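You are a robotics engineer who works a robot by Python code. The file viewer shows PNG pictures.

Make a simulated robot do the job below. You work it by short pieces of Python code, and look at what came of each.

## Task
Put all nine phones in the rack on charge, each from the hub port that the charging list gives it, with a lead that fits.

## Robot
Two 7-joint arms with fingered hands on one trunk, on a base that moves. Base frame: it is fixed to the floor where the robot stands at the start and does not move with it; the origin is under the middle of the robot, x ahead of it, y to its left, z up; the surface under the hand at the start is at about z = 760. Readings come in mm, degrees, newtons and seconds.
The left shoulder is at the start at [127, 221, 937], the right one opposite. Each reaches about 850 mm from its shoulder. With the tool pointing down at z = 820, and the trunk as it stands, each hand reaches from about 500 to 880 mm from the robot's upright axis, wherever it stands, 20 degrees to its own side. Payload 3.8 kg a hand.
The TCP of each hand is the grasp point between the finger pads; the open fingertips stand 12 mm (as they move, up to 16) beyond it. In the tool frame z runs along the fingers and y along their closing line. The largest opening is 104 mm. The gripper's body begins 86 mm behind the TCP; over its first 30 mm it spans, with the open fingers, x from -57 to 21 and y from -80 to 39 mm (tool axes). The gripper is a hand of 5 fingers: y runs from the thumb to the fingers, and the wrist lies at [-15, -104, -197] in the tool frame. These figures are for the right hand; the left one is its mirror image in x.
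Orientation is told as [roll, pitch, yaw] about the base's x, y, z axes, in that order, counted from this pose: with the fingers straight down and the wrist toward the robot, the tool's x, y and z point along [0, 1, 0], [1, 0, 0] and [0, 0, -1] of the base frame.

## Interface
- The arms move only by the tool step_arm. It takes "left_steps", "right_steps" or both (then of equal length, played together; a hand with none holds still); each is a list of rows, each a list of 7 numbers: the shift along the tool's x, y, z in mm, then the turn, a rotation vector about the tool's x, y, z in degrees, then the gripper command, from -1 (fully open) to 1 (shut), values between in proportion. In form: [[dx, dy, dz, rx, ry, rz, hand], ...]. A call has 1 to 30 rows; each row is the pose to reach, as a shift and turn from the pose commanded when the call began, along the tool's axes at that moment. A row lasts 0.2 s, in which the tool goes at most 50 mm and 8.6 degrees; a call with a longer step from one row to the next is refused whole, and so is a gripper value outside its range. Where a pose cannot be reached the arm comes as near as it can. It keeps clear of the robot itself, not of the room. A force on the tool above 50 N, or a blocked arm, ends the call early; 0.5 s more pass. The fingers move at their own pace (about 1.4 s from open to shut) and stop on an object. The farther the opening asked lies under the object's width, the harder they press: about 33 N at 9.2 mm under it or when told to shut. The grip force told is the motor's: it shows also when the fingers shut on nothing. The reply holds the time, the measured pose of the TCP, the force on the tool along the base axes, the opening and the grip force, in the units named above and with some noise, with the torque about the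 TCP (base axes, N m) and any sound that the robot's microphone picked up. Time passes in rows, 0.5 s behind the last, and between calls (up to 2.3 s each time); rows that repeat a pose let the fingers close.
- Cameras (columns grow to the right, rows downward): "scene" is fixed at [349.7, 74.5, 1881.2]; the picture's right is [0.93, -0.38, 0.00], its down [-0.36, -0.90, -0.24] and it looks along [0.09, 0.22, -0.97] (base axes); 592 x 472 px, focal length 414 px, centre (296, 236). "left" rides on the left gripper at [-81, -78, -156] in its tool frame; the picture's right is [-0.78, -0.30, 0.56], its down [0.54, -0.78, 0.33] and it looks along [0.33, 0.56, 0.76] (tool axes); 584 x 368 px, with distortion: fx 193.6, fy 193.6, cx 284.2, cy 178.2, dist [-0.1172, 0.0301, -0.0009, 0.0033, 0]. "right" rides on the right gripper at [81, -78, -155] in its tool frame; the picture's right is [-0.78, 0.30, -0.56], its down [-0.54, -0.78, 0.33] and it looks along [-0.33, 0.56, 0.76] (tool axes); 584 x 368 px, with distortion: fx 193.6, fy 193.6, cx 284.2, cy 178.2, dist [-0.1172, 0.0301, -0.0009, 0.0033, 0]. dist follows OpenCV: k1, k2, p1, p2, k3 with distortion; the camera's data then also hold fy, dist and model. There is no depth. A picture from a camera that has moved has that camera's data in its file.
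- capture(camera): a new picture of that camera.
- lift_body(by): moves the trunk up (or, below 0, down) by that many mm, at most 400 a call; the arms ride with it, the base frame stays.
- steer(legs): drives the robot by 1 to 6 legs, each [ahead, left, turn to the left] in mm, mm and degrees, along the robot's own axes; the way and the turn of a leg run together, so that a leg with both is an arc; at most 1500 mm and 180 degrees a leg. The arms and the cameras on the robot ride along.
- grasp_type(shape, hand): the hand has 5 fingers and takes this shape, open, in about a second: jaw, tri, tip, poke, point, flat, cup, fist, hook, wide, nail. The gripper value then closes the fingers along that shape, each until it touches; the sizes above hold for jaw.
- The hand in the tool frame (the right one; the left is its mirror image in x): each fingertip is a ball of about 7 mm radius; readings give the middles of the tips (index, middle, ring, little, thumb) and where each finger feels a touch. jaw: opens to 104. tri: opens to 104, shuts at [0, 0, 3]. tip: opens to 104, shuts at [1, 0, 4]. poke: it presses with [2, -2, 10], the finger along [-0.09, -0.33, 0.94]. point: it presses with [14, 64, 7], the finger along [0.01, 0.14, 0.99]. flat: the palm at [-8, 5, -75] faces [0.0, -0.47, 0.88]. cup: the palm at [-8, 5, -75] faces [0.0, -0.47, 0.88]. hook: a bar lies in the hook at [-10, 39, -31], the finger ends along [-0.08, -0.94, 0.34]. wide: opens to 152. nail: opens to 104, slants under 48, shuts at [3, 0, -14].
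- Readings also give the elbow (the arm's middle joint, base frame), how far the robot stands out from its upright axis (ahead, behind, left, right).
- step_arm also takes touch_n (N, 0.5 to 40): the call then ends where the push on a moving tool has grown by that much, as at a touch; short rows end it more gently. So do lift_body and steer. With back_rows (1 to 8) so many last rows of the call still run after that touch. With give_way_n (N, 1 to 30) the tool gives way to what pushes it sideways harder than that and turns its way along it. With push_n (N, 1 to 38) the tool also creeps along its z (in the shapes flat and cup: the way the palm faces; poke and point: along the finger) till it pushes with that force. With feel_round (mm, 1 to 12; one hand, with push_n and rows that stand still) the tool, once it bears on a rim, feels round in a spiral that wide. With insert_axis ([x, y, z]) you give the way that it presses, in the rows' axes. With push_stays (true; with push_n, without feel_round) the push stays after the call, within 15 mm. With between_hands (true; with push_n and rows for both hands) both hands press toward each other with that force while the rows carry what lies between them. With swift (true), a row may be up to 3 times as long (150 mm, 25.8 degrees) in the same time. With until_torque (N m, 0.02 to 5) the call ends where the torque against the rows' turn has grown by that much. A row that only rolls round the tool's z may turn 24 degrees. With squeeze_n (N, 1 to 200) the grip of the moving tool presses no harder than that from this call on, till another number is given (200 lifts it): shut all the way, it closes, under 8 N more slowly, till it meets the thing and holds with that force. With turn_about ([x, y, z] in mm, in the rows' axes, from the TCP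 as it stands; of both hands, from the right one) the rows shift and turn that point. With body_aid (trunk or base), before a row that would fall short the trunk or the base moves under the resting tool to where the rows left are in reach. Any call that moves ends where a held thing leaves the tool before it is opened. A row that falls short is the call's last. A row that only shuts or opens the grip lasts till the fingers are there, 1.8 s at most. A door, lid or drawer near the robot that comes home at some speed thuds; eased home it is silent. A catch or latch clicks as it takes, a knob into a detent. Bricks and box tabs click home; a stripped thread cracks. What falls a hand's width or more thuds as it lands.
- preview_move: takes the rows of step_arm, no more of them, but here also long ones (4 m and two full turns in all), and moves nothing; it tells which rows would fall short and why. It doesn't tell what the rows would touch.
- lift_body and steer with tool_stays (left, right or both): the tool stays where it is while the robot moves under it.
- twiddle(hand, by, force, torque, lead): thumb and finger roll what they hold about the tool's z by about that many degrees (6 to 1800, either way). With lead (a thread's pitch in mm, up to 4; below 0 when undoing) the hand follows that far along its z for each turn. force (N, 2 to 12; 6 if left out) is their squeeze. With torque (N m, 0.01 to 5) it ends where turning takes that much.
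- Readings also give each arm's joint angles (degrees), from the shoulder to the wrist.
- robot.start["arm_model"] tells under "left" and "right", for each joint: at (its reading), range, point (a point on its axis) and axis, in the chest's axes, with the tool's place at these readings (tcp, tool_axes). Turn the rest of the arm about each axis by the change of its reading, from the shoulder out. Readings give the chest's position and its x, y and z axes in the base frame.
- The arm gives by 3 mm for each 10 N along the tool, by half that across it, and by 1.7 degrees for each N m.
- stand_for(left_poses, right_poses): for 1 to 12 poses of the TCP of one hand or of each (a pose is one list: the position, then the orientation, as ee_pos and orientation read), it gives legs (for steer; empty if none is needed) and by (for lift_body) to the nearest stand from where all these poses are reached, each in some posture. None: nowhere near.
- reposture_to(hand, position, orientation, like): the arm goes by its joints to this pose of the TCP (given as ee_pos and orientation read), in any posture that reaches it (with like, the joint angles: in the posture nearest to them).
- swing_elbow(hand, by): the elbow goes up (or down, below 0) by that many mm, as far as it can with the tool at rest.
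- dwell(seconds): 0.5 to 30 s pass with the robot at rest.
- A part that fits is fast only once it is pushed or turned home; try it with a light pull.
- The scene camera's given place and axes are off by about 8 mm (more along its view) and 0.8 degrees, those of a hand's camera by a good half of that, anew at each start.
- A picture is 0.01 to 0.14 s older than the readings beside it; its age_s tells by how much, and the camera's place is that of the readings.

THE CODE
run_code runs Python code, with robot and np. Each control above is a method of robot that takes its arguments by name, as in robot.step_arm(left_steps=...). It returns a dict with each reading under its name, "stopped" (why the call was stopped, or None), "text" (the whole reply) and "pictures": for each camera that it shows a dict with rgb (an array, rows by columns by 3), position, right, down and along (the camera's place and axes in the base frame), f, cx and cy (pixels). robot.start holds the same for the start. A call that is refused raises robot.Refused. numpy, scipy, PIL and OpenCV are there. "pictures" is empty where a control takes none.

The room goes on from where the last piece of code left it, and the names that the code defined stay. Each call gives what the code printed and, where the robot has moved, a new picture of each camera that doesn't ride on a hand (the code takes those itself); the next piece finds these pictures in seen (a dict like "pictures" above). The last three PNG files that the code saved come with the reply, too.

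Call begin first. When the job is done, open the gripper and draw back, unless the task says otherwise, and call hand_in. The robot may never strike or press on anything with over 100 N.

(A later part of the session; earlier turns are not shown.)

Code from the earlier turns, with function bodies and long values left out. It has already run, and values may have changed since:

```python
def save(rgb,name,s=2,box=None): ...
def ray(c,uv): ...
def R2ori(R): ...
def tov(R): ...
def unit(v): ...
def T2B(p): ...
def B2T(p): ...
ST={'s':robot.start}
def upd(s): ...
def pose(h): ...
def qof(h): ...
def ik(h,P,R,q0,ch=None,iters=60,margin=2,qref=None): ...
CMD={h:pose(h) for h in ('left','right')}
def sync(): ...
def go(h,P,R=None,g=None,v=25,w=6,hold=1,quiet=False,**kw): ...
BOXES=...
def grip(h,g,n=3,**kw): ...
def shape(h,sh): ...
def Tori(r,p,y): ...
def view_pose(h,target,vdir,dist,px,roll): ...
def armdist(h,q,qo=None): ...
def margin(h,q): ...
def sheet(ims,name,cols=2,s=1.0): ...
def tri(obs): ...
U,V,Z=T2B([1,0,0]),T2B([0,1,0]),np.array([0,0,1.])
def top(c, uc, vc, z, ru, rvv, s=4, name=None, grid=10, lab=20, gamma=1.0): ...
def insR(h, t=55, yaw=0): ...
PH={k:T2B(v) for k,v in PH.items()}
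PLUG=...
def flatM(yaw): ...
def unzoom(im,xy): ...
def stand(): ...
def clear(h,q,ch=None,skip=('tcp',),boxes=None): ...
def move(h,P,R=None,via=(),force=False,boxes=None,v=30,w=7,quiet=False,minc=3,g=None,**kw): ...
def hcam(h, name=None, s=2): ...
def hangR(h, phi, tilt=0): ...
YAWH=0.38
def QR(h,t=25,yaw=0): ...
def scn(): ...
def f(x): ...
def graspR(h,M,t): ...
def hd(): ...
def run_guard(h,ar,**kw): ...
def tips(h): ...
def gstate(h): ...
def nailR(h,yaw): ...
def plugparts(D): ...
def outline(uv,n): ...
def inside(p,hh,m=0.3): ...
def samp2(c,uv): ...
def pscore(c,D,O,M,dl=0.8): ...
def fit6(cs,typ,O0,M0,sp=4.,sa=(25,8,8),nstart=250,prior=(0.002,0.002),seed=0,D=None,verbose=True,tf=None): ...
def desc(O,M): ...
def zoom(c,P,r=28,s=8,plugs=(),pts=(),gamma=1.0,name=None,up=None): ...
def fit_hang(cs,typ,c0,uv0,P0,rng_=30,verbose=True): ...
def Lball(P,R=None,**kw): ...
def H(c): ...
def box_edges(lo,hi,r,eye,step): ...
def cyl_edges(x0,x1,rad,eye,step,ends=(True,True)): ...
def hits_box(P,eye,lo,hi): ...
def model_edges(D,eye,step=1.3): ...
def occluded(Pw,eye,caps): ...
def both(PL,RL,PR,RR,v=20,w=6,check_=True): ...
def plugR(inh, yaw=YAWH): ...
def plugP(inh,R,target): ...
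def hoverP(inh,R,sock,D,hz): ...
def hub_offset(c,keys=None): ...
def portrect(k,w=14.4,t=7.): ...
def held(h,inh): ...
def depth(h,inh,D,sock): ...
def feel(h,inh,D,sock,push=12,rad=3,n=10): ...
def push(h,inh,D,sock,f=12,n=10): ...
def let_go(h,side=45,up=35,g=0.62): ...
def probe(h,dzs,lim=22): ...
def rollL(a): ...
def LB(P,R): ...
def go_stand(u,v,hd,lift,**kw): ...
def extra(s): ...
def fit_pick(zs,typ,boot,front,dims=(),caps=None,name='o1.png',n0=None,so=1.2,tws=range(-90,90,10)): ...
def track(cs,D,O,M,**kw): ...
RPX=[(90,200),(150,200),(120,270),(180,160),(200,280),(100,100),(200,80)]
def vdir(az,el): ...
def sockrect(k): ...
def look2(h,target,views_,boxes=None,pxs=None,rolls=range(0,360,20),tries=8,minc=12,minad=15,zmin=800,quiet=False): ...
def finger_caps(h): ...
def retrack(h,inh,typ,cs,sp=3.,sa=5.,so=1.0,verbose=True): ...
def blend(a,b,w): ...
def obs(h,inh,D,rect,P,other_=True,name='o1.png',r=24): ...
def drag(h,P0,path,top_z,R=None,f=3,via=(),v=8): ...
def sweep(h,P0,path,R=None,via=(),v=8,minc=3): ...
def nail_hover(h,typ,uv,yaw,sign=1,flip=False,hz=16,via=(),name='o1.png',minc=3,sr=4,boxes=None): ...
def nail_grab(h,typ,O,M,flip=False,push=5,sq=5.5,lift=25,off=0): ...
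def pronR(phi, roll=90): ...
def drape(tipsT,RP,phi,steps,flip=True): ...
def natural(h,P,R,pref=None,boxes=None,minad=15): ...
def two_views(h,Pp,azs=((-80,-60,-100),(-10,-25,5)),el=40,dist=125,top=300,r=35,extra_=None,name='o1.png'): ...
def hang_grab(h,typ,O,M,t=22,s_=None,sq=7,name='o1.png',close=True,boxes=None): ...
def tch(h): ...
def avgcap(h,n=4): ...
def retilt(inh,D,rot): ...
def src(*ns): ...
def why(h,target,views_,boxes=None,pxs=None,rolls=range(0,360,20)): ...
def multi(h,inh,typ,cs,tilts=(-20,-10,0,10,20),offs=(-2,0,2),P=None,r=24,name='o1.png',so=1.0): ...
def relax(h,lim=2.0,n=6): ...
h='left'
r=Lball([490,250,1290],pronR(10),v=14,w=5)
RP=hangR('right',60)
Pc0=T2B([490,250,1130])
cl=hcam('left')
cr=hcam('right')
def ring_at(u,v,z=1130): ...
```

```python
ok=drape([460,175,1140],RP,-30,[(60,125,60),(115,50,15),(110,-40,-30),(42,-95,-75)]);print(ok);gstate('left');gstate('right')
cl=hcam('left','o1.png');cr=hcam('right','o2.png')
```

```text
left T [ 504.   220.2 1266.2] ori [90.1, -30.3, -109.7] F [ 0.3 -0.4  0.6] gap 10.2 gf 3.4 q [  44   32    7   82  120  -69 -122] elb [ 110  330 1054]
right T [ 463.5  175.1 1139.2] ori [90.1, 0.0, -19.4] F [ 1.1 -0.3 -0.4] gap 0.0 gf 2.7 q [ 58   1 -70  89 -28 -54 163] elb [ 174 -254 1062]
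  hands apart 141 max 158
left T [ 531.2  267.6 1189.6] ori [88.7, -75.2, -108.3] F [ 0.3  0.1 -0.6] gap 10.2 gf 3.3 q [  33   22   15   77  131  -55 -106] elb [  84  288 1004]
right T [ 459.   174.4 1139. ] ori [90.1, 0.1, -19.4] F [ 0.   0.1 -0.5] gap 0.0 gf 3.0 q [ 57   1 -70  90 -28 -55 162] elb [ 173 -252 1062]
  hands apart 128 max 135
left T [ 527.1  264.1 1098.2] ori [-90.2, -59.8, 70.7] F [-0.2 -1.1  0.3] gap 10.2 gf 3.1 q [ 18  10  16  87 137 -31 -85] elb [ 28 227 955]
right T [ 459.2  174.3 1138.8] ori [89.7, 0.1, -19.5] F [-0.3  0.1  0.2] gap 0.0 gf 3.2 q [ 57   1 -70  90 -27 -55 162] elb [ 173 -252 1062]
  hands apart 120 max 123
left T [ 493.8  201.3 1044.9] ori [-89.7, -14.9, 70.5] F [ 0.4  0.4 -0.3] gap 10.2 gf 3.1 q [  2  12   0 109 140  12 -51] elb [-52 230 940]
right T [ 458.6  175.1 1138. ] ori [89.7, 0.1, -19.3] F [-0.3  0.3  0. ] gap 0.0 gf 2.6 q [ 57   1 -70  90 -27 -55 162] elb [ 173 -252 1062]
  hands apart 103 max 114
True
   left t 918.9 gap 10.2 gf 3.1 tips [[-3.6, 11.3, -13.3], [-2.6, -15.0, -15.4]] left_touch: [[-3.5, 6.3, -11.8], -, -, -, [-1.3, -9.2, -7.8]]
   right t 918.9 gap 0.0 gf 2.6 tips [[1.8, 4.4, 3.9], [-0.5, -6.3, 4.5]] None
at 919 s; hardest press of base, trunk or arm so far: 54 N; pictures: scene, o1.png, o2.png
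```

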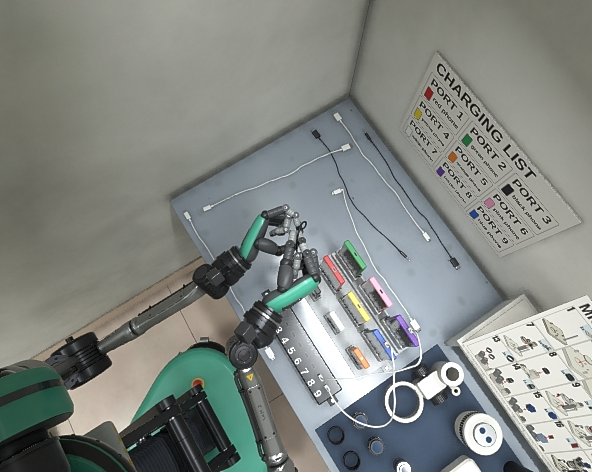

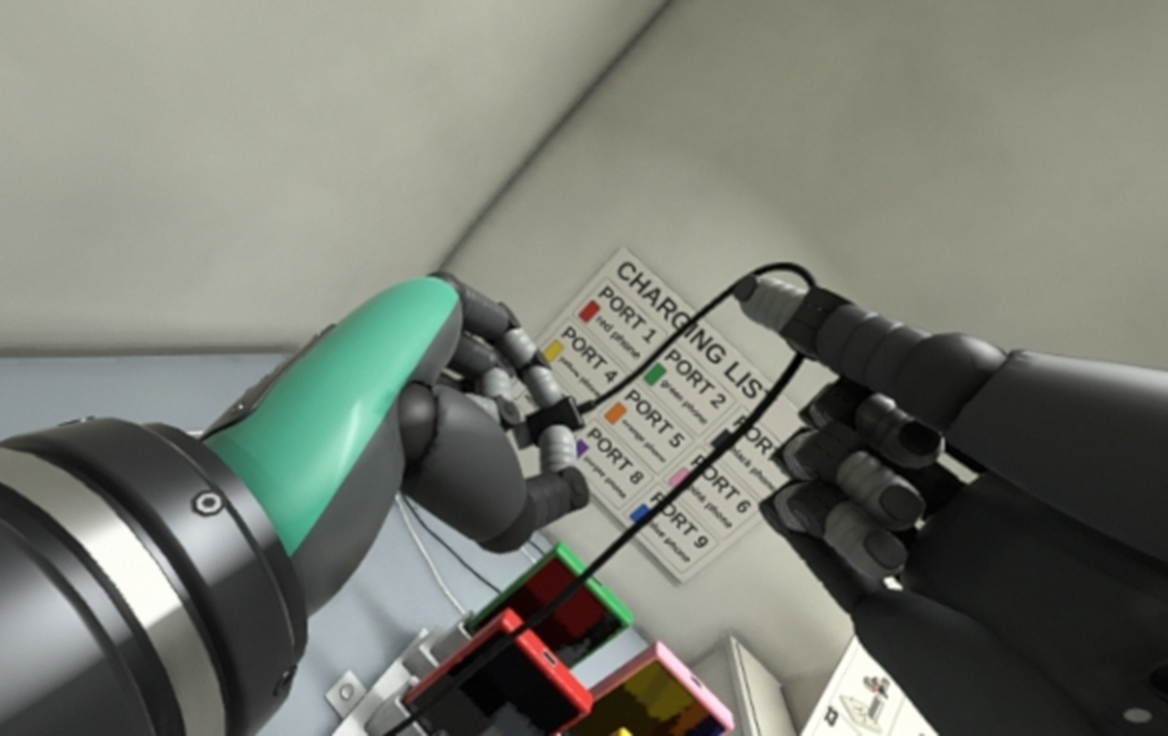

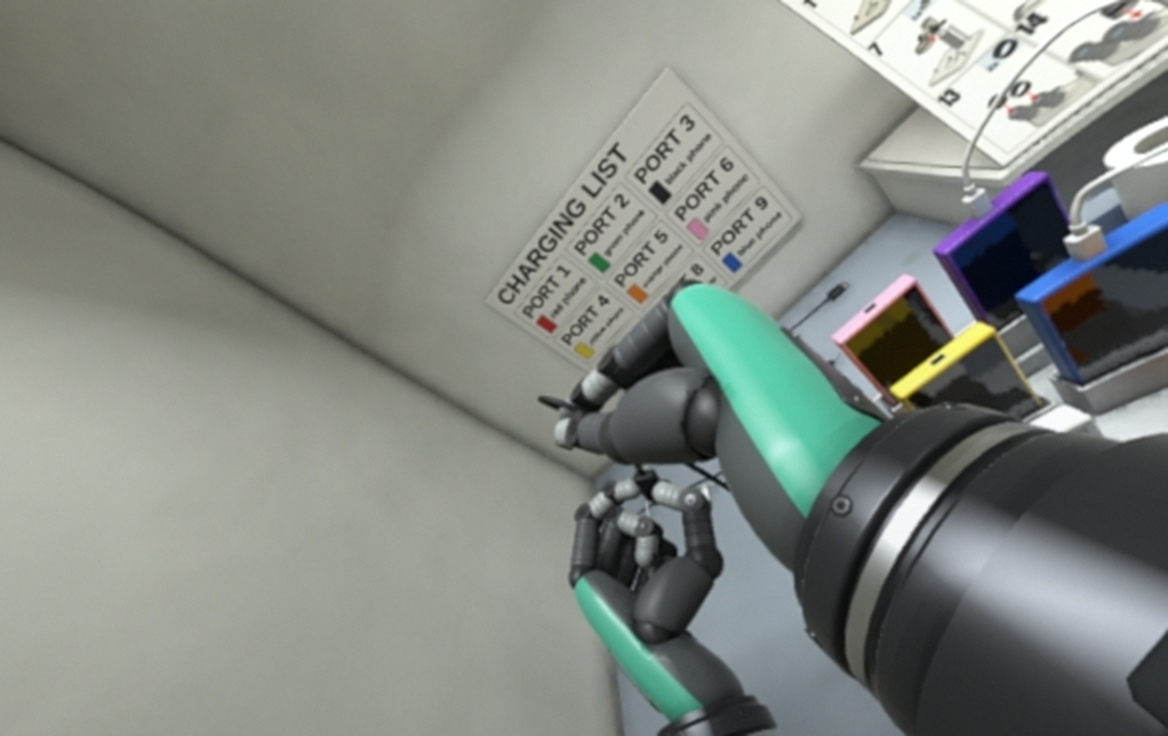

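```python
for k in range(5):
    s=go('right',CMD['right'][0]+Z*14,v=3.5,touch_n=2.5,quiet=True,hold=2)
    print(k,hd(),np.round(s['left_mean force'],1) if 'left_mean force' in s else s['left_ft_force'],s['right_ft_force'],s['left_finger_gap'],s['stopped'])
    if s['stopped']: break
gstate('left')
cl=hcam('left','o1.png')
```

```text
0 117 [-0.   0.   0.1] [0.1, -0.5, 0.2] 10.2 None
1 128 [-0.5 -0.1  2. ] [0.4, 0.6, -2.7] 10.2 None
2 143 [ 0.2 -0.1  0. ] [-0.4, 0.3, -0.2] 6.5 None
  >> stopped in row 5 (left hand): the held thing left the tool; the commanded pose is now the measured one
3 153 [-0.4, -0.6, 0.1] [-0.1, -0.2, 0.6] 0.1 stopped in row 5 (left hand): the held thing left the tool; the commanded pose is now the measured one
   left t 924.8 gap 0.1 gf 3.2 tips [[-4.5, 4.3, -13.3], [-3.5, -7.2, -14.8]] None
at 925 s; hardest press of base, trunk or arm so far: 54 N; pictures: scene, o1.png
```

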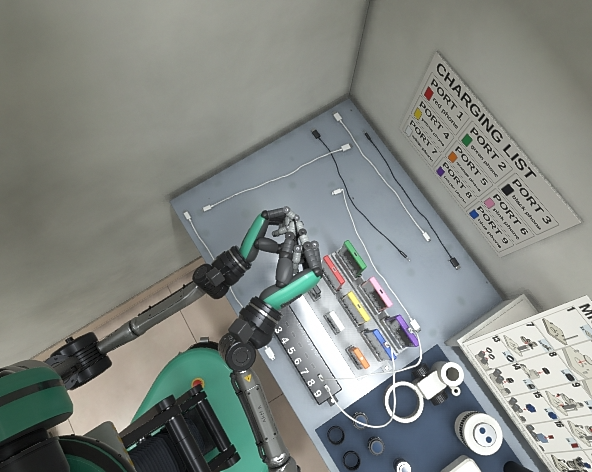

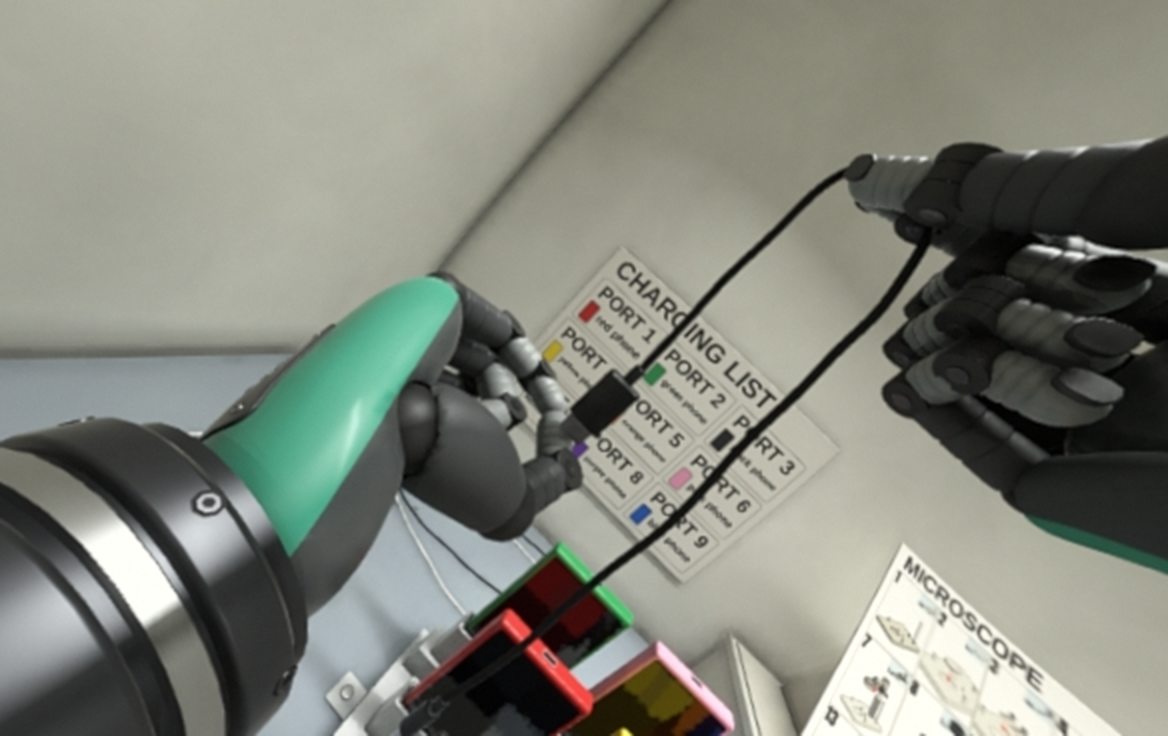

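```python
sync()
p,R=CMD['left'];s=go('left',p-R[:,2]*40-Z*20+V*15,v=10,quiet=True)
if s['stopped']: go('left',p-R[:,2]*40-Z*20+V*15,v=10)
go('left',CMD['left'][0]-U*50+V*50,v=15)
shape('left','tip');grip('left',0.45,1)
move('right',T2B([430,170,1215]),RP,v=10)
natural('left',T2B([380,300,1000]),QR('left',25,-20))
cl=hcam('left','o1.png');cr=hcam('right','o2.png')
```

```text
left T [ 408.6  285.7 1026.1] ori [-89.7, -15.1, 70.4] F [ 0.9 -0.5  0.2] gap 0.1 gf 2.9 q [-16  18  14 116 142   2 -43] elb [-136  262  960]
right T [ 428.5  169.1 1215.2] ori [90.1, 0.0, -19.5] F [-0.4  0.3 -0.6] gap 0.0 gf 2.4 q [ 61   1 -66  99 -19 -64 153] elb [ 184 -251 1081]
left T [380.5 300.4 999.5] ori [-25.1, 0.1, -9.4] F [-1.   0.3 -0.1] gap 29.9 gf 0.1 q [ 19  49   8  94  82 -85  -8] elb [  10  393 1056]
at 937 s; hardest press of base, trunk or arm so far: 54 N; pictures: scene, o1.png, o2.png
```

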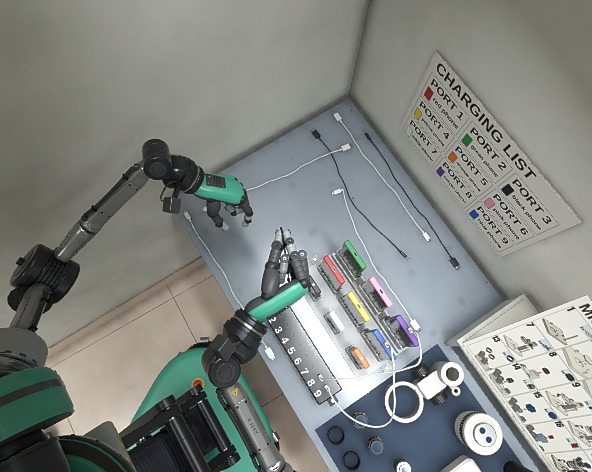

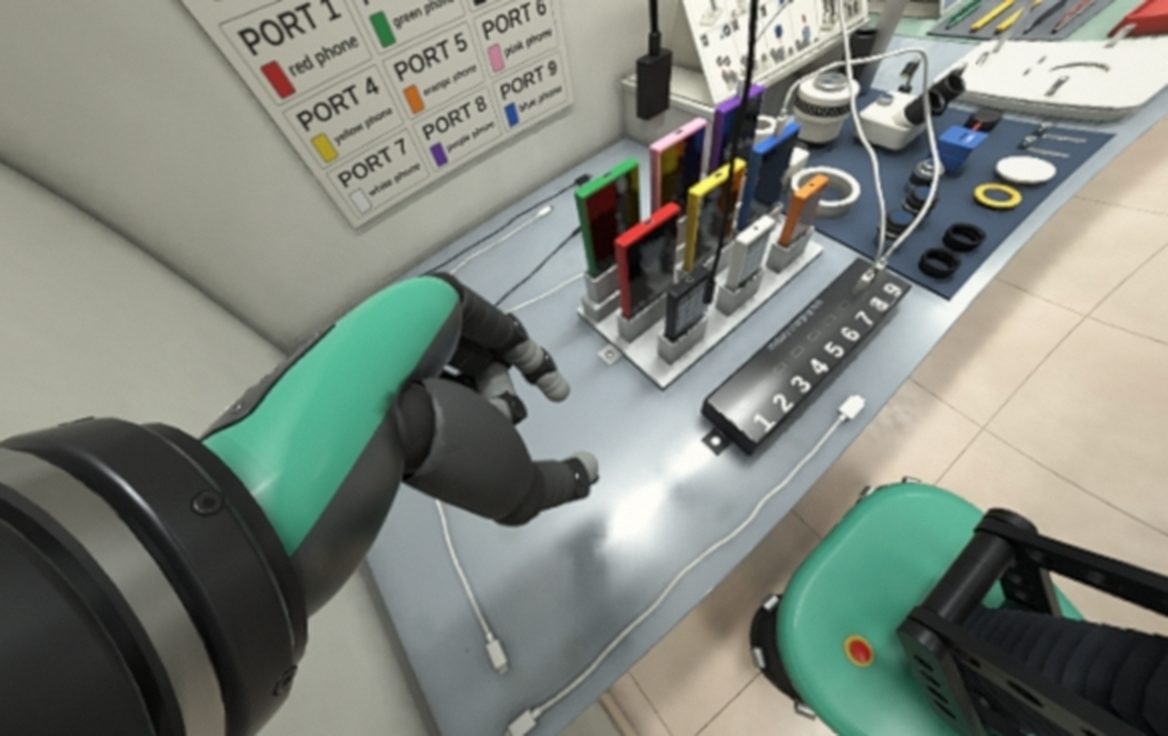

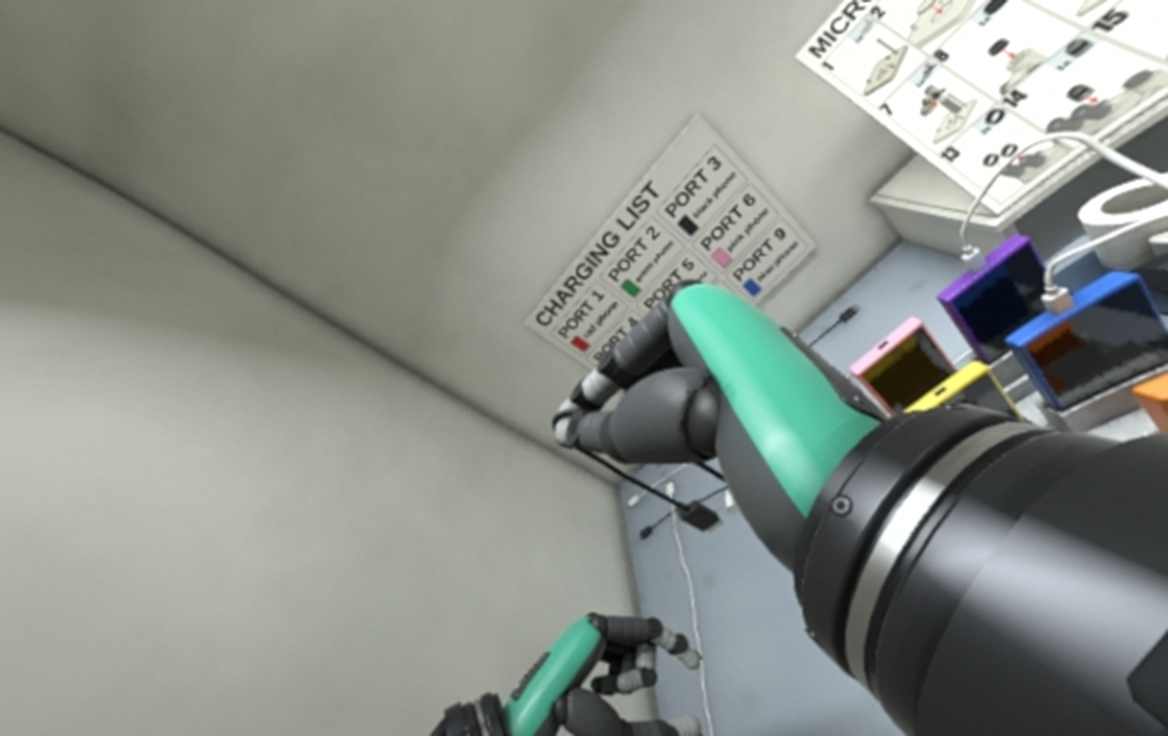

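```python
def on_vertical(c,px,uv):
    d=ray(c,px) ;d=np.array(d).reshape(-1)[-3:]
    o=c['position'];q=T2B([uv[0],uv[1],0])[:2];t=((q-o[:2])@d[:2])/(d[:2]@d[:2]);return o+d*t
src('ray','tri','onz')
Pp=on_vertical(cl,(710/2,290/2),(425,162));print(B2T(Pp))
p0=pose('right')[0]
move('right',T2B([415,225,1215]),RP,v=8)
upd(robot.dwell(seconds=2))
Pp=Pp+pose('right')[0]-p0
zs=two_views('left',Pp,top=300)
```

```text
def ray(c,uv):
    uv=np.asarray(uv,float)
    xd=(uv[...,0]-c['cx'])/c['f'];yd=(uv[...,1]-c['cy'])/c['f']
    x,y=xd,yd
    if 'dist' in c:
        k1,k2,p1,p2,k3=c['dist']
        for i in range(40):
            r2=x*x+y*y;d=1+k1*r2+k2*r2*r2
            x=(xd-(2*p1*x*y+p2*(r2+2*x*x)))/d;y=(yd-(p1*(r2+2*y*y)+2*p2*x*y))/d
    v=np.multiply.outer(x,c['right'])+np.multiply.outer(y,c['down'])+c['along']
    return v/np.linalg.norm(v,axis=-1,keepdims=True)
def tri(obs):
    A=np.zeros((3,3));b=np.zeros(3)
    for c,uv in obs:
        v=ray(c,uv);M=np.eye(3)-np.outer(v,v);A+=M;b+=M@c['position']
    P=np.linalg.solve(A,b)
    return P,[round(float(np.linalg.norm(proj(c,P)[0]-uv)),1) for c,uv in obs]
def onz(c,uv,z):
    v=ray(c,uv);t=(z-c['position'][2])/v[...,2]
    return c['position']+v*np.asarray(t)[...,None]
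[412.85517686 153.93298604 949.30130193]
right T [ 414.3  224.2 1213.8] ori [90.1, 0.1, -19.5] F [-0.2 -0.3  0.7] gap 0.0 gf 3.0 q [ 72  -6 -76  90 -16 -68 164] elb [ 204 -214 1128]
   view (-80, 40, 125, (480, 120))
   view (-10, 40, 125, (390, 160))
at 945 s; hardest press of base, trunk or arm so far: 54 N; pictures: scene, o1.png
```

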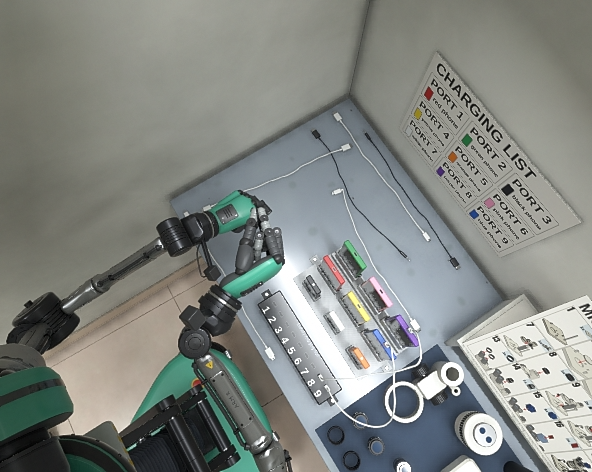

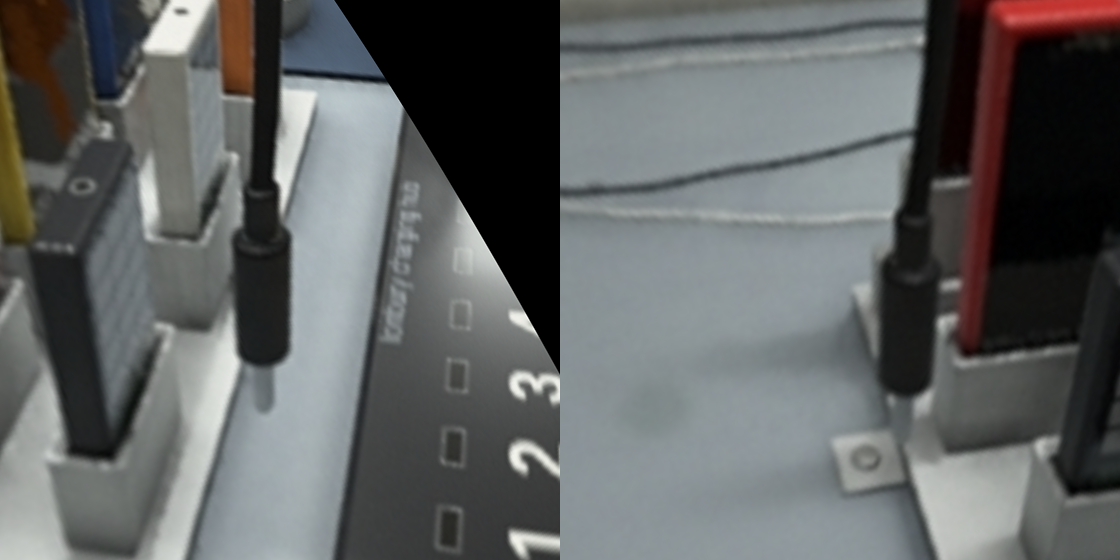

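```python
def pk(pa,pb): 
    P,e=tri([unzoom(zs[0],pa),unzoom(zs[1],pb)]);return P,e
pts={n:pk(a,(b[0]-560,b[1])) for n,a,b in[('boot',(261,189),(912,219)),('top',(262,236),(910,265)),('front',(263,349),(905,380)),('tip',(263,406),(902,437))]}
for n,(P,e) in pts.items(): print(n,B2T(P).round(1),e)
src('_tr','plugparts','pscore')
```

```text
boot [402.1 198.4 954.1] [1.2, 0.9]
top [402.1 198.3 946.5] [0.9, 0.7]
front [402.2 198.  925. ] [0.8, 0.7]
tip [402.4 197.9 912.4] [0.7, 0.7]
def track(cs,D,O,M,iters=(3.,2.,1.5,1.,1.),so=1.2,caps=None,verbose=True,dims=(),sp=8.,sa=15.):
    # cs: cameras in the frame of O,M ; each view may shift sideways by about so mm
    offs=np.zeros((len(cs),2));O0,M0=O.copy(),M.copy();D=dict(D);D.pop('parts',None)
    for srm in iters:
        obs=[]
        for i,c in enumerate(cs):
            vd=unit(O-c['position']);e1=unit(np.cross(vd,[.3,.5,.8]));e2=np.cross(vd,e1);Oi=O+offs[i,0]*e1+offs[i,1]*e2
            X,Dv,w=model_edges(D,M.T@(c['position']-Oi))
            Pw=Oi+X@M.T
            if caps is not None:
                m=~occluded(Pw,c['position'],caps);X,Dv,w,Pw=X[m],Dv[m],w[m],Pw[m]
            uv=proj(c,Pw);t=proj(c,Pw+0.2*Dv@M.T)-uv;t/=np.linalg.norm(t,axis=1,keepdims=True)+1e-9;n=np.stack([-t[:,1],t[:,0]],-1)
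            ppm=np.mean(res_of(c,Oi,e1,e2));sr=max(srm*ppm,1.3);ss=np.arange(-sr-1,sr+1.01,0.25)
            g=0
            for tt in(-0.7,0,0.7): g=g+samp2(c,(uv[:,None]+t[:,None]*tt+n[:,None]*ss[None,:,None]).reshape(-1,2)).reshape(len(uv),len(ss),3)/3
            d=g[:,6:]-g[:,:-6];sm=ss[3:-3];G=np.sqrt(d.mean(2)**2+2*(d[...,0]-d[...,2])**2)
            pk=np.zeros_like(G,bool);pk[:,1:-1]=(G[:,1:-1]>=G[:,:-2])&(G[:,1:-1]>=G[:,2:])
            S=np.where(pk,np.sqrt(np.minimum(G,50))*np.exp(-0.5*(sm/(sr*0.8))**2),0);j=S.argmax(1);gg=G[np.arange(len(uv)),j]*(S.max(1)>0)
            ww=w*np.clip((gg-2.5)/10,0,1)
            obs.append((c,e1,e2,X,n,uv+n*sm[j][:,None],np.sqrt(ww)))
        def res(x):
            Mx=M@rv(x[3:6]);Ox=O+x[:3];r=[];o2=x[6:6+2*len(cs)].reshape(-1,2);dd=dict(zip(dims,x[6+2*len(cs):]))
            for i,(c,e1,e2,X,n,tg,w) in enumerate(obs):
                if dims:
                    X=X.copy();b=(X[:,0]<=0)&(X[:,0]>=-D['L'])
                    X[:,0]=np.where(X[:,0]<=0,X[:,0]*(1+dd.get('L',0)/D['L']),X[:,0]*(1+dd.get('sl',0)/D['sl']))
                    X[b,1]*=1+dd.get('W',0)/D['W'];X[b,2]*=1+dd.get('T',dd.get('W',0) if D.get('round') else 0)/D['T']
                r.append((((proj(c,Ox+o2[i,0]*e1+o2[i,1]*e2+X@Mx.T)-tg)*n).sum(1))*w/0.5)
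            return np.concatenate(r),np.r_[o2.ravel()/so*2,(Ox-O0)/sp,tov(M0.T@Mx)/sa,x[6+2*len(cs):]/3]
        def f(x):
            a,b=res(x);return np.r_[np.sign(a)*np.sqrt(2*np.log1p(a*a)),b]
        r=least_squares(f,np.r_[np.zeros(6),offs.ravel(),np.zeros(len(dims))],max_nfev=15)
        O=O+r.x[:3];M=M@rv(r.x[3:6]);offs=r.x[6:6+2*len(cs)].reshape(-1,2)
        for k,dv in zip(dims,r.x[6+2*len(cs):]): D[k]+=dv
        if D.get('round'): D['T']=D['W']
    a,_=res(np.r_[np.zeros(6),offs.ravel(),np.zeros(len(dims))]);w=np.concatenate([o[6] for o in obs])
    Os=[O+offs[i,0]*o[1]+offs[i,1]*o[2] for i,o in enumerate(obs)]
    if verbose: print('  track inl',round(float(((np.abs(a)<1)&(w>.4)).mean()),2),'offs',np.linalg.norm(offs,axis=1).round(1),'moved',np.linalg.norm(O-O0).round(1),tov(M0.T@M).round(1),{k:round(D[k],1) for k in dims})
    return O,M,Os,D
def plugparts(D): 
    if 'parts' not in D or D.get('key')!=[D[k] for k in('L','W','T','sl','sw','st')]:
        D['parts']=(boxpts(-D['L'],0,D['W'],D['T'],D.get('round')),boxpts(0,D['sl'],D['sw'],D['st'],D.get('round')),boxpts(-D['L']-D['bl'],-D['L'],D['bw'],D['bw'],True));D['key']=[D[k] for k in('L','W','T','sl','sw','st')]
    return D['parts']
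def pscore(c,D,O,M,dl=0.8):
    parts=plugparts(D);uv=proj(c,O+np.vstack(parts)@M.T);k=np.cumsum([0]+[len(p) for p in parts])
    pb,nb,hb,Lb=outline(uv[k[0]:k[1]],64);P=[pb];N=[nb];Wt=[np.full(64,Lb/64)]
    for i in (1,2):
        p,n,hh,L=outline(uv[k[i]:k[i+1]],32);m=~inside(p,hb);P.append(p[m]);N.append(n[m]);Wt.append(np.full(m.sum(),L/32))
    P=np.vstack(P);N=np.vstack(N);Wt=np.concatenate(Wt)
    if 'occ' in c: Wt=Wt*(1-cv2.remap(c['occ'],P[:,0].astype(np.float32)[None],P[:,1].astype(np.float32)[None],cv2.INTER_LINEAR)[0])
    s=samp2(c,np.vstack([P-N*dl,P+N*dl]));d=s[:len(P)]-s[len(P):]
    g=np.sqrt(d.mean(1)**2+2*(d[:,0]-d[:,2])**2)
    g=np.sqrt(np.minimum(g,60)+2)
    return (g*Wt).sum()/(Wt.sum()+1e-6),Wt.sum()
at 945 s; hardest press of base, trunk or arm so far: 54 N; pictures: none, as the robot has not moved
```

```python
PLUG['B'].update(L=21.5,W=7.0,T=7.0,sl=12.0,sw=2.8,st=2.8,bl=7.6,bw=4.2);DB=PLUG['B']
O,M=fit_pick(zs,'B',[(261,189),(912-560,219)],[(263,349),(905-560,380)],dims=('L','W','sl'))
```

```text
length 29.1 model 29.1
  q [6.02]
  track inl 0.62 offs [0.5 0.7] moved 5.5 [0.6 0.8 1.3] {'L': np.float64(23.9), 'W': np.float64(7.9), 'sl': np.float64(12.2)}
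  plug O [401.8 199.1 926.7] axis [-0.011  0.019 -1.   ] normal yaw -1.1
at 945 s; hardest press of base, trunk or arm so far: 54 N; pictures: o1.png
```

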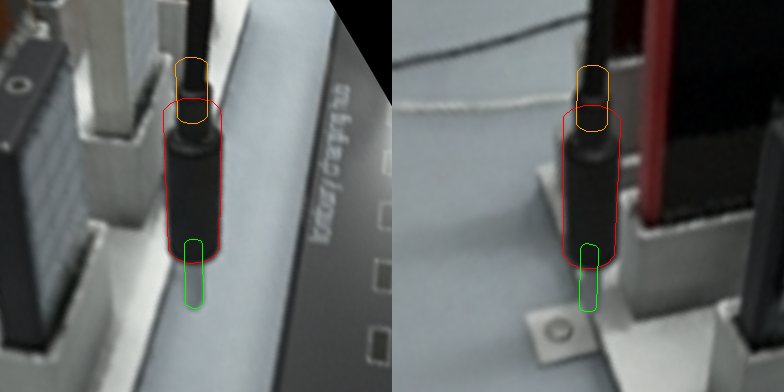

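```python
PLUG['B'].update(L=21.0,W=7.7,T=7.7,sl=12.3,sw=2.8,st=2.8,bl=7.8,bw=4.4);DB=PLUG['B']
cs=[z.zinfo[0] for z in zs]
d=unit(pts['tip'][0]-pts['boot'][0]);n=unit(flatM(0)[:,0]-d*(flatM(0)[:,0]@d));M0=np.array([d,np.cross(n,d),n]).T
O,M,Os,_=track(cs,DB,pts['front'][0],M0,iters=(1.5,1.,1.),sp=1.);desc(O,M)
sheet([zoom(c_,O-M[:,0]*8,28,9,[(DB,o_,M)],gamma=.7) for c_,o_ in zip(cs,Os)],'o1.png')
print(YAWH,B2T(PH['orange']))
```

```text
track inl 0.86 offs [0.5 0.6] moved 1.5 [-0.1  0.4  0.4] {}
  plug O [401.8 198.8 926.2] axis [-0.    -0.005 -1.   ] normal yaw 0.1
0.38 [467.76 -90.3  885.3 ]
at 945 s; hardest press of base, trunk or arm so far: 54 N; pictures: o1.png
```

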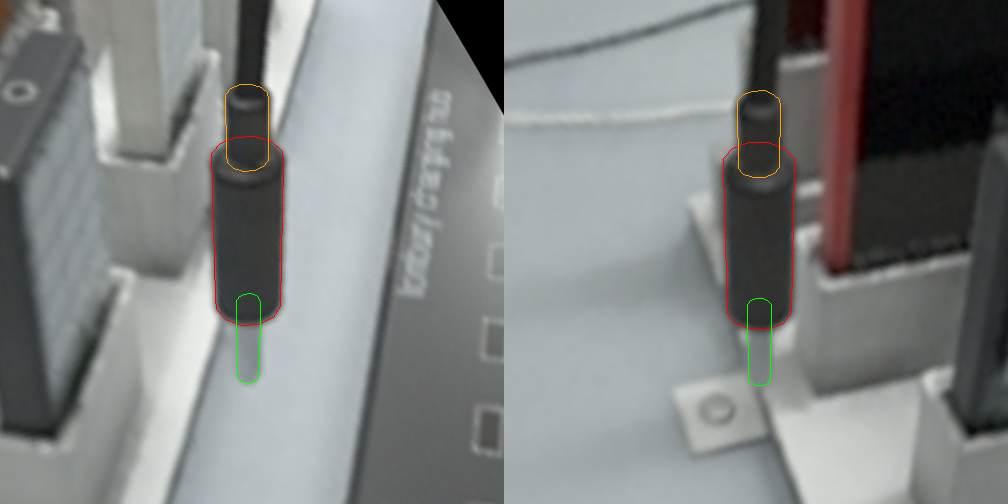

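```python
PLUG['B']['L']=20.5
inhB=hang_grab('left','B',O,M,t=20,s_=12.0,sq=6)
if inhB is not None:
    RL=plugR(inhB);P=hoverP(inhB,RL,PH['orange'],DB,-12.3);print(B2T(P),R2ori(RL))
    bx=dict(BOXES);bx.pop('arc8');bx.pop('arc9')
    q,e=ik('left',P,RL,qof('left'));print(q.round(),e,clear('left',q,boxes=bx),margin('left',q))
```

```text
track inl 0.81 offs [0.] moved 1.3 [-0.  -0.6  0.1] {}
   left t 952.4 gap 3.7 gf 6.2 tips [[-1.4, 7.7, 3.7], [-0.3, -10.1, 2.9]] left_touch: [[-0.8, 4.0, 3.7], -, -, -, [0.0, -3.3, 2.9]]
  inh [ 4.7  0.3 15.6] ball along axis 13.2 across 0.2
[467.61763576 -89.37414822 901.56416468] [-20.148545     0.63793868  10.90198993]
[ 35.   4. -34.  88.  13. -71.  44.] 0.0428059053593811 (4, 'h2-row2') 26.92313527203212
at 954 s; hardest press of base, trunk or arm so far: 54 N; pictures: scene, o1.png
```

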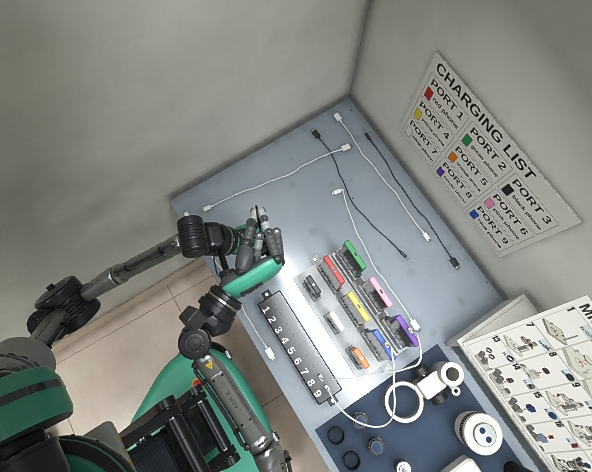

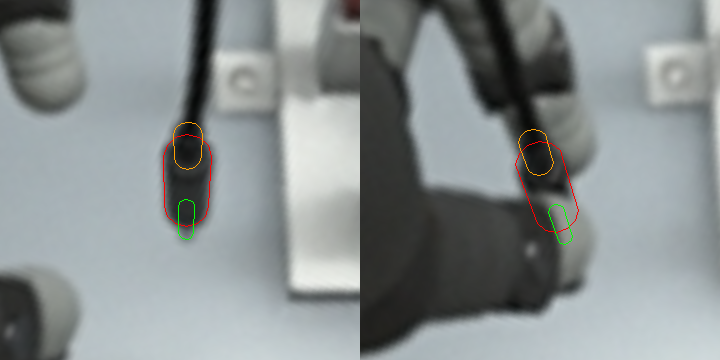

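```python
RL=plugR(inhB,15);RP=hangR('right',65)
bx8=BOXES.pop('arc8');bx9=BOXES.pop('arc9')
r=both(T2B([400,150,970]),RL,T2B([370,90,1180]),RP,v=14)
if r: r=both(T2B([410,0,960]),RL,T2B([320,-110,1120]),RP,v=14)
gstate('left')
if r: r=both(hoverP(inhB,RL,PH['orange'],DB,8)-U*22+V*25,RL,T2B([310,-185,1060]),RP,v=12)
c=avgcap('left',3);O,M=held('left',inhB)
sheet([zoom(c,PH['orange'],40,8,[(DB,O,M)],[sockrect('orange')],gamma=.8,up=U),zoom(c,O-M[:,0]*15,20,16,[(DB,O,M)],gamma=.7,up=U)],'o1.png');save(c['rgb'],'o2.png',2)
```

```text
NOT MOVED both 0.0 5 (106, 'h3-row2')
   left t 953.9 gap 3.7 gf 5.7 tips [[-1.4, 7.7, 3.7], [-0.3, -10.1, 2.9]] left_touch: [[0.3, 4.0, 3.7], -, -, -, [-0.6, -3.8, 2.7]]
at 954 s; hardest press of base, trunk or arm so far: 54 N; pictures: o1.png, o2.png
```

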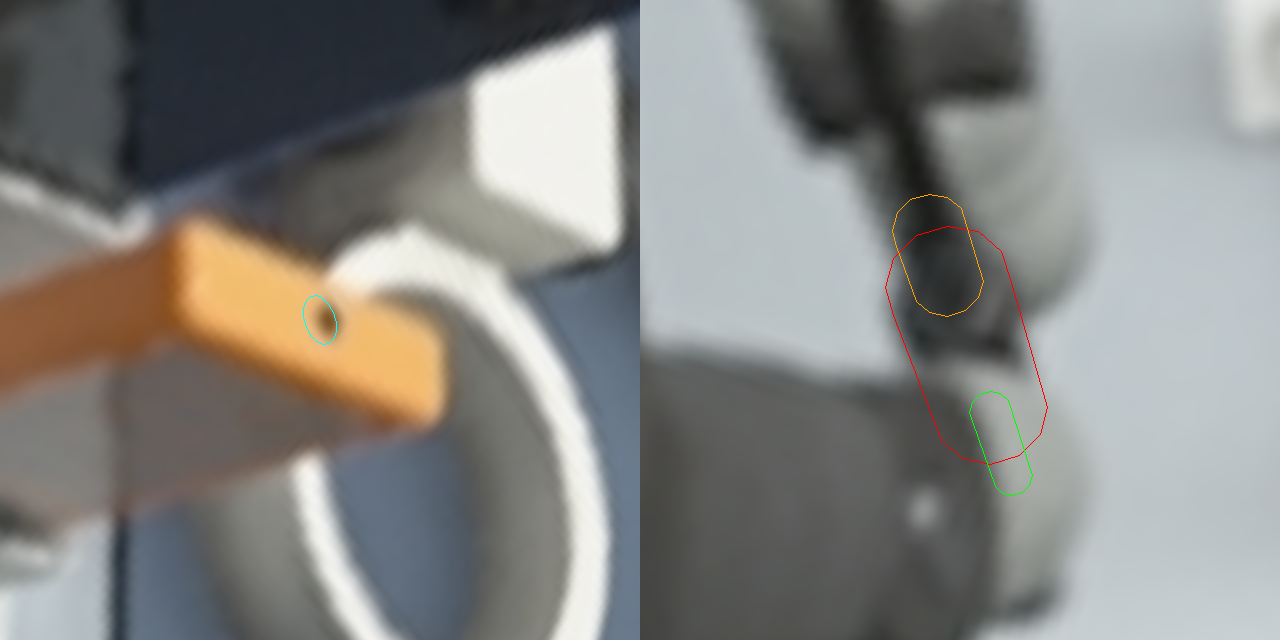

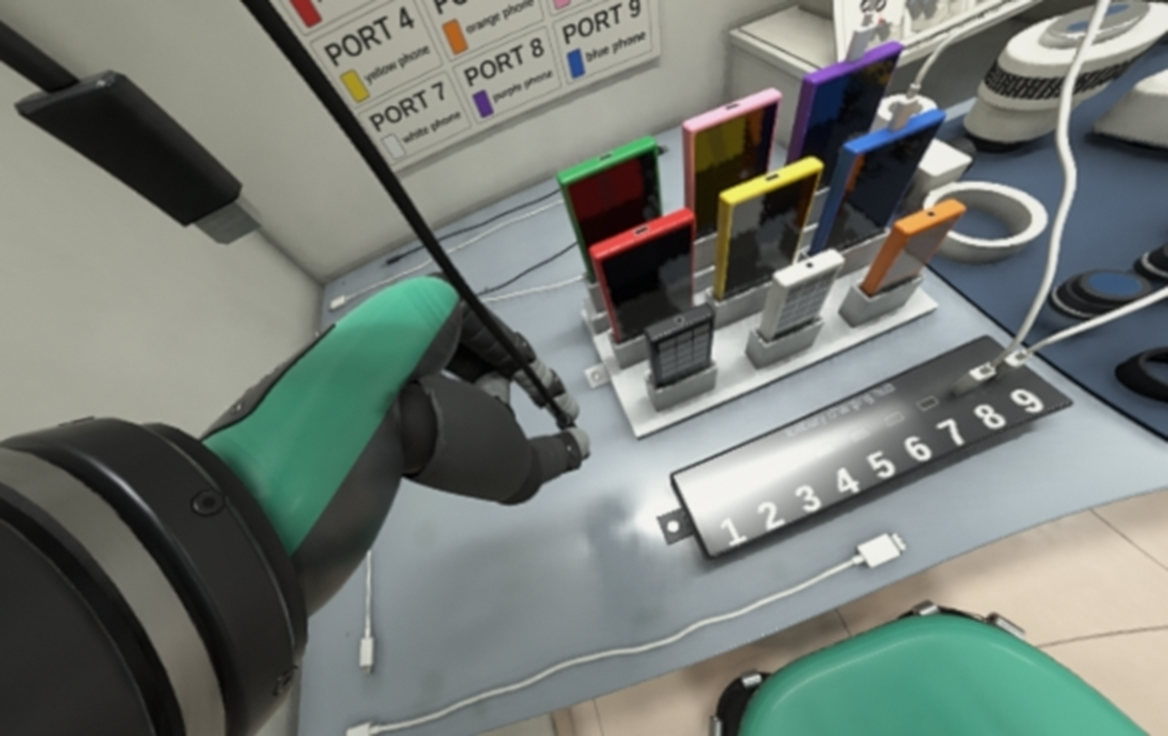

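```python
r=both(CMD['left'][0]+Z*15,CMD['left'][1],T2B([430,110,1200]),RP,v=12)
if r: r=both(T2B([400,150,970]),RL,T2B([405,5,1165]),RP,v=14)
if r: r=both(T2B([410,0,960]),RL,T2B([370,-155,1120]),RP,v=14)
gstate('left')
if r: r=both(hoverP(inhB,RL,PH['orange'],DB,8)-U*22+V*25,RL,T2B([335,-215,1065]),RP,v=12)
c=avgcap('left',3);O,M=held('left',inhB)
sheet([zoom(c,PH['orange'],40,8,[(DB,O,M)],[sockrect('orange')],gamma=.8,up=U),zoom(c,O-M[:,0]*15,20,16,[(DB,O,M)],gamma=.7,up=U)],'o1.png');save(c['rgb'],'o2.png',2)
```

```text
left T [401.9 199.6 956.1] ori [-20.2, 0.1, 10.7] F [-0.3  0.1  0. ] gap 3.7 gf 6.3 q [ 14  35   0 113  47 -78  22] elb [   4  338 1000]
right T [ 429.2  108.3 1198.8] ori [90.4, 0.1, -14.5] F [ 0.4 -0.1  0.6] gap 0.0 gf 2.9 q [ 60  16 -66 110 -13 -56 155] elb [ 176 -332 1079]
  hands apart 261 max 271
left T [398.3 149.9 970.7] ori [-20.2, 0.6, 25.4] F [-0.1 -0.7 -0.6] gap 3.4 gf 3.2 q [ 16  29  -8 121  28 -85  44] elb [ 15 308 985]
right T [ 406.2    2.9 1164.4] ori [90.4, 0.1, -14.5] F [ 0.3  0.5 -0.5] gap 0.0 gf 3.3 q [ 44  35 -56 126 -13 -48 151] elb [ 108 -416 1048]
  hands apart 243 max 258
left T [408.2   1.  962. ] ori [-20.2, 0.6, 25.4] F [-0.2 -1.6 -0.1] gap 3.4 gf 3.3 q [ 26  14 -29 115   9 -89  56] elb [ 67 225 972]
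right T [ 369.5 -156.  1118.9] ori [90.4, 0.1, -14.5] F [ 0.6 -1.1  0. ] gap 0.0 gf 3.4 q [  0  56 -17 136  -7 -21 148] elb [ -50 -511 1056]
  hands apart 225 max 241
   left t 963.2 gap 3.4 gf 3.3 tips [[-1.1, 8.4, 5.7], [-1.3, -10.5, 2.8]] left_touch: [[-0.2, 3.8, 4.5], -, -, -, [0.5, -3.5, 2.9]]
left T [445.1 -63.8 921.6] ori [-20.2, 0.6, 25.3] F [-0.3  0.1 -0.2] gap 3.4 gf 2.8 q [ 36  11 -42  98   8 -80  66] elb [105 205 995]
right T [ 334.6 -216.4 1063.8] ori [90.4, 0.1, -14.5] F [-0.8  0.   0.5] gap 0.0 gf 3.4 q [-27  51   4 134 -13  -4 148] elb [-137 -503 1058]
  hands apart 236 max 235
at 966 s; hardest press of base, trunk or arm so far: 54 N; pictures: scene, o1.png, o2.png
```

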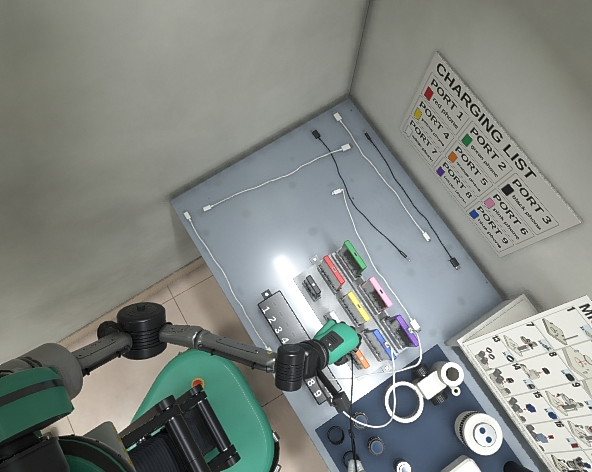

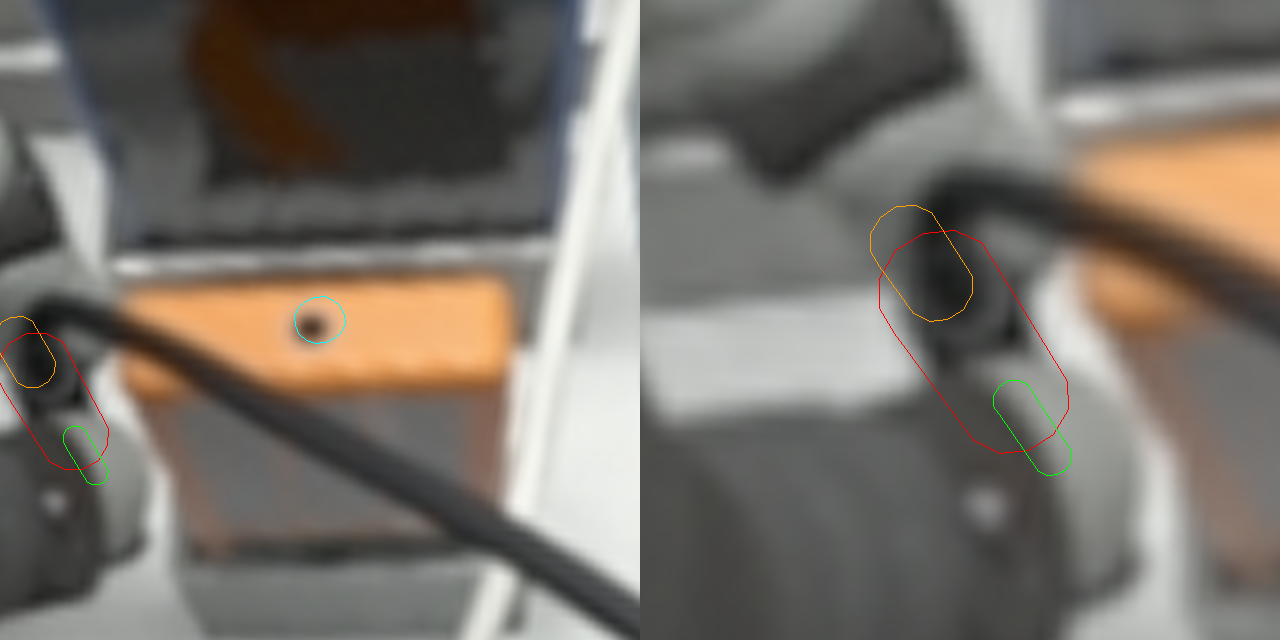

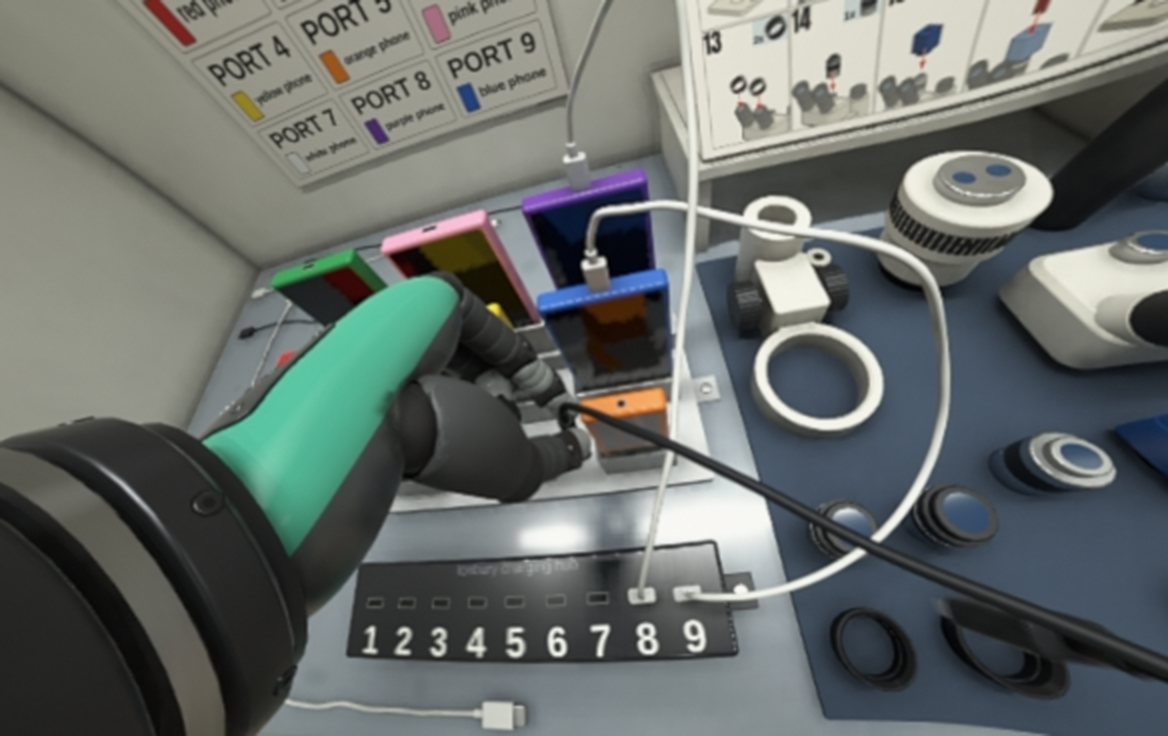

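```python
grip('left',1.0,3,squeeze_n=14);gstate('left')
BOXES['arc8']=bx8;BOXES['arc9']=bx9
def ring_views(target,anchor,views_,boxes,teth=235,pxs=None,rolls=range(0,360,15),zfree=960,show=6):
    h='right';pxs=pxs or RPX+[(450,80),(500,150),(400,60),(520,60),(300,70),(60,120),(60,300)];q0=qof(h);p0,R0=CMD[h];c=[]
    for (az,el,dist) in views_:
        for px in pxs:
            for ro in rolls:
                P,R=view_pose(h,target,vdir(az,el),dist,px,ro);a=np.linalg.norm(tov(R0.T@R));t=B2T(P)
                if a>100 or np.linalg.norm(P-anchor)>teth or (t[2]<zfree and t[0]>250) or R[2,0]<-0.2: continue
                q,e=ik(h,P,R,q0,iters=25)
                if e>.5: continue
                cl=clear(h,q,skip=(),boxes=boxes);ad=armdist(h,q)
                if cl[0]<0 or ad<12: continue
                c.append((min(margin(h,q),15)+min(cl[0],15)+min(ad,25)*.5-0.1*a-dist*.2-el*.4,P,R,(az,el,dist,px),t.round(),round(a),cl,round(ad)))
    c.sort(key=lambda a:-a[0])
    for x in c[:show]: print('  ',round(x[0]),x[3:],np.round(x[2][2,0],2))
    return c
bx=dict(BOXES);bx['arc8']=([430,-165,930],[580,-100,1045]);bx['arc9']=([400,-225,850],[530,-112,975])
cv_=ring_views(PH['orange']+Z*10,PH['orange']+Z*45,[(az,el,d) for az in (10,25,40,55) for el in (15,25,35) for d in (190,230,270)],bx)
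```

```text
left t 967.6 gap 1.3 gf 6.2 tips [[-1.0, 8.7, 5.4], [0.4, -10.4, 3.0]] left_touch: [[-0.2, 3.6, 4.2], -, -, -, [-0.2, -4.3, 3.4]]
   -16 ((55, 15, 230, (60, 300)), array([ 542., -256.,  968.]), 66, (30, 'tcp-arc9'), 164) 0.45
   -17 ((55, 15, 230, (60, 300)), array([ 533., -238., 1006.]), 79, (24, 'thumb-arc9'), 163) 0.22
   -18 ((55, 15, 230, (90, 200)), array([ 540., -242.,  965.]), 85, (17, 'tcp-arc9'), 163) 0.09
   -18 ((10, 15, 230, (400, 60)), array([363.,  38., 968.]), 37, (40, 'wrist-table'), 15) 0.83
   -18 ((10, 15, 230, (60, 300)), array([ 404., -258.,  973.]), 89, (30, 'tcp-arc9'), 118) 0.42
   -19 ((40, 15, 230, (90, 200)), array([ 498., -251.,  976.]), 91, (23, 'tcp-arc9'), 144) 0.02
at 968 s; hardest press of base, trunk or arm so far: 54 N; pictures: scene
```

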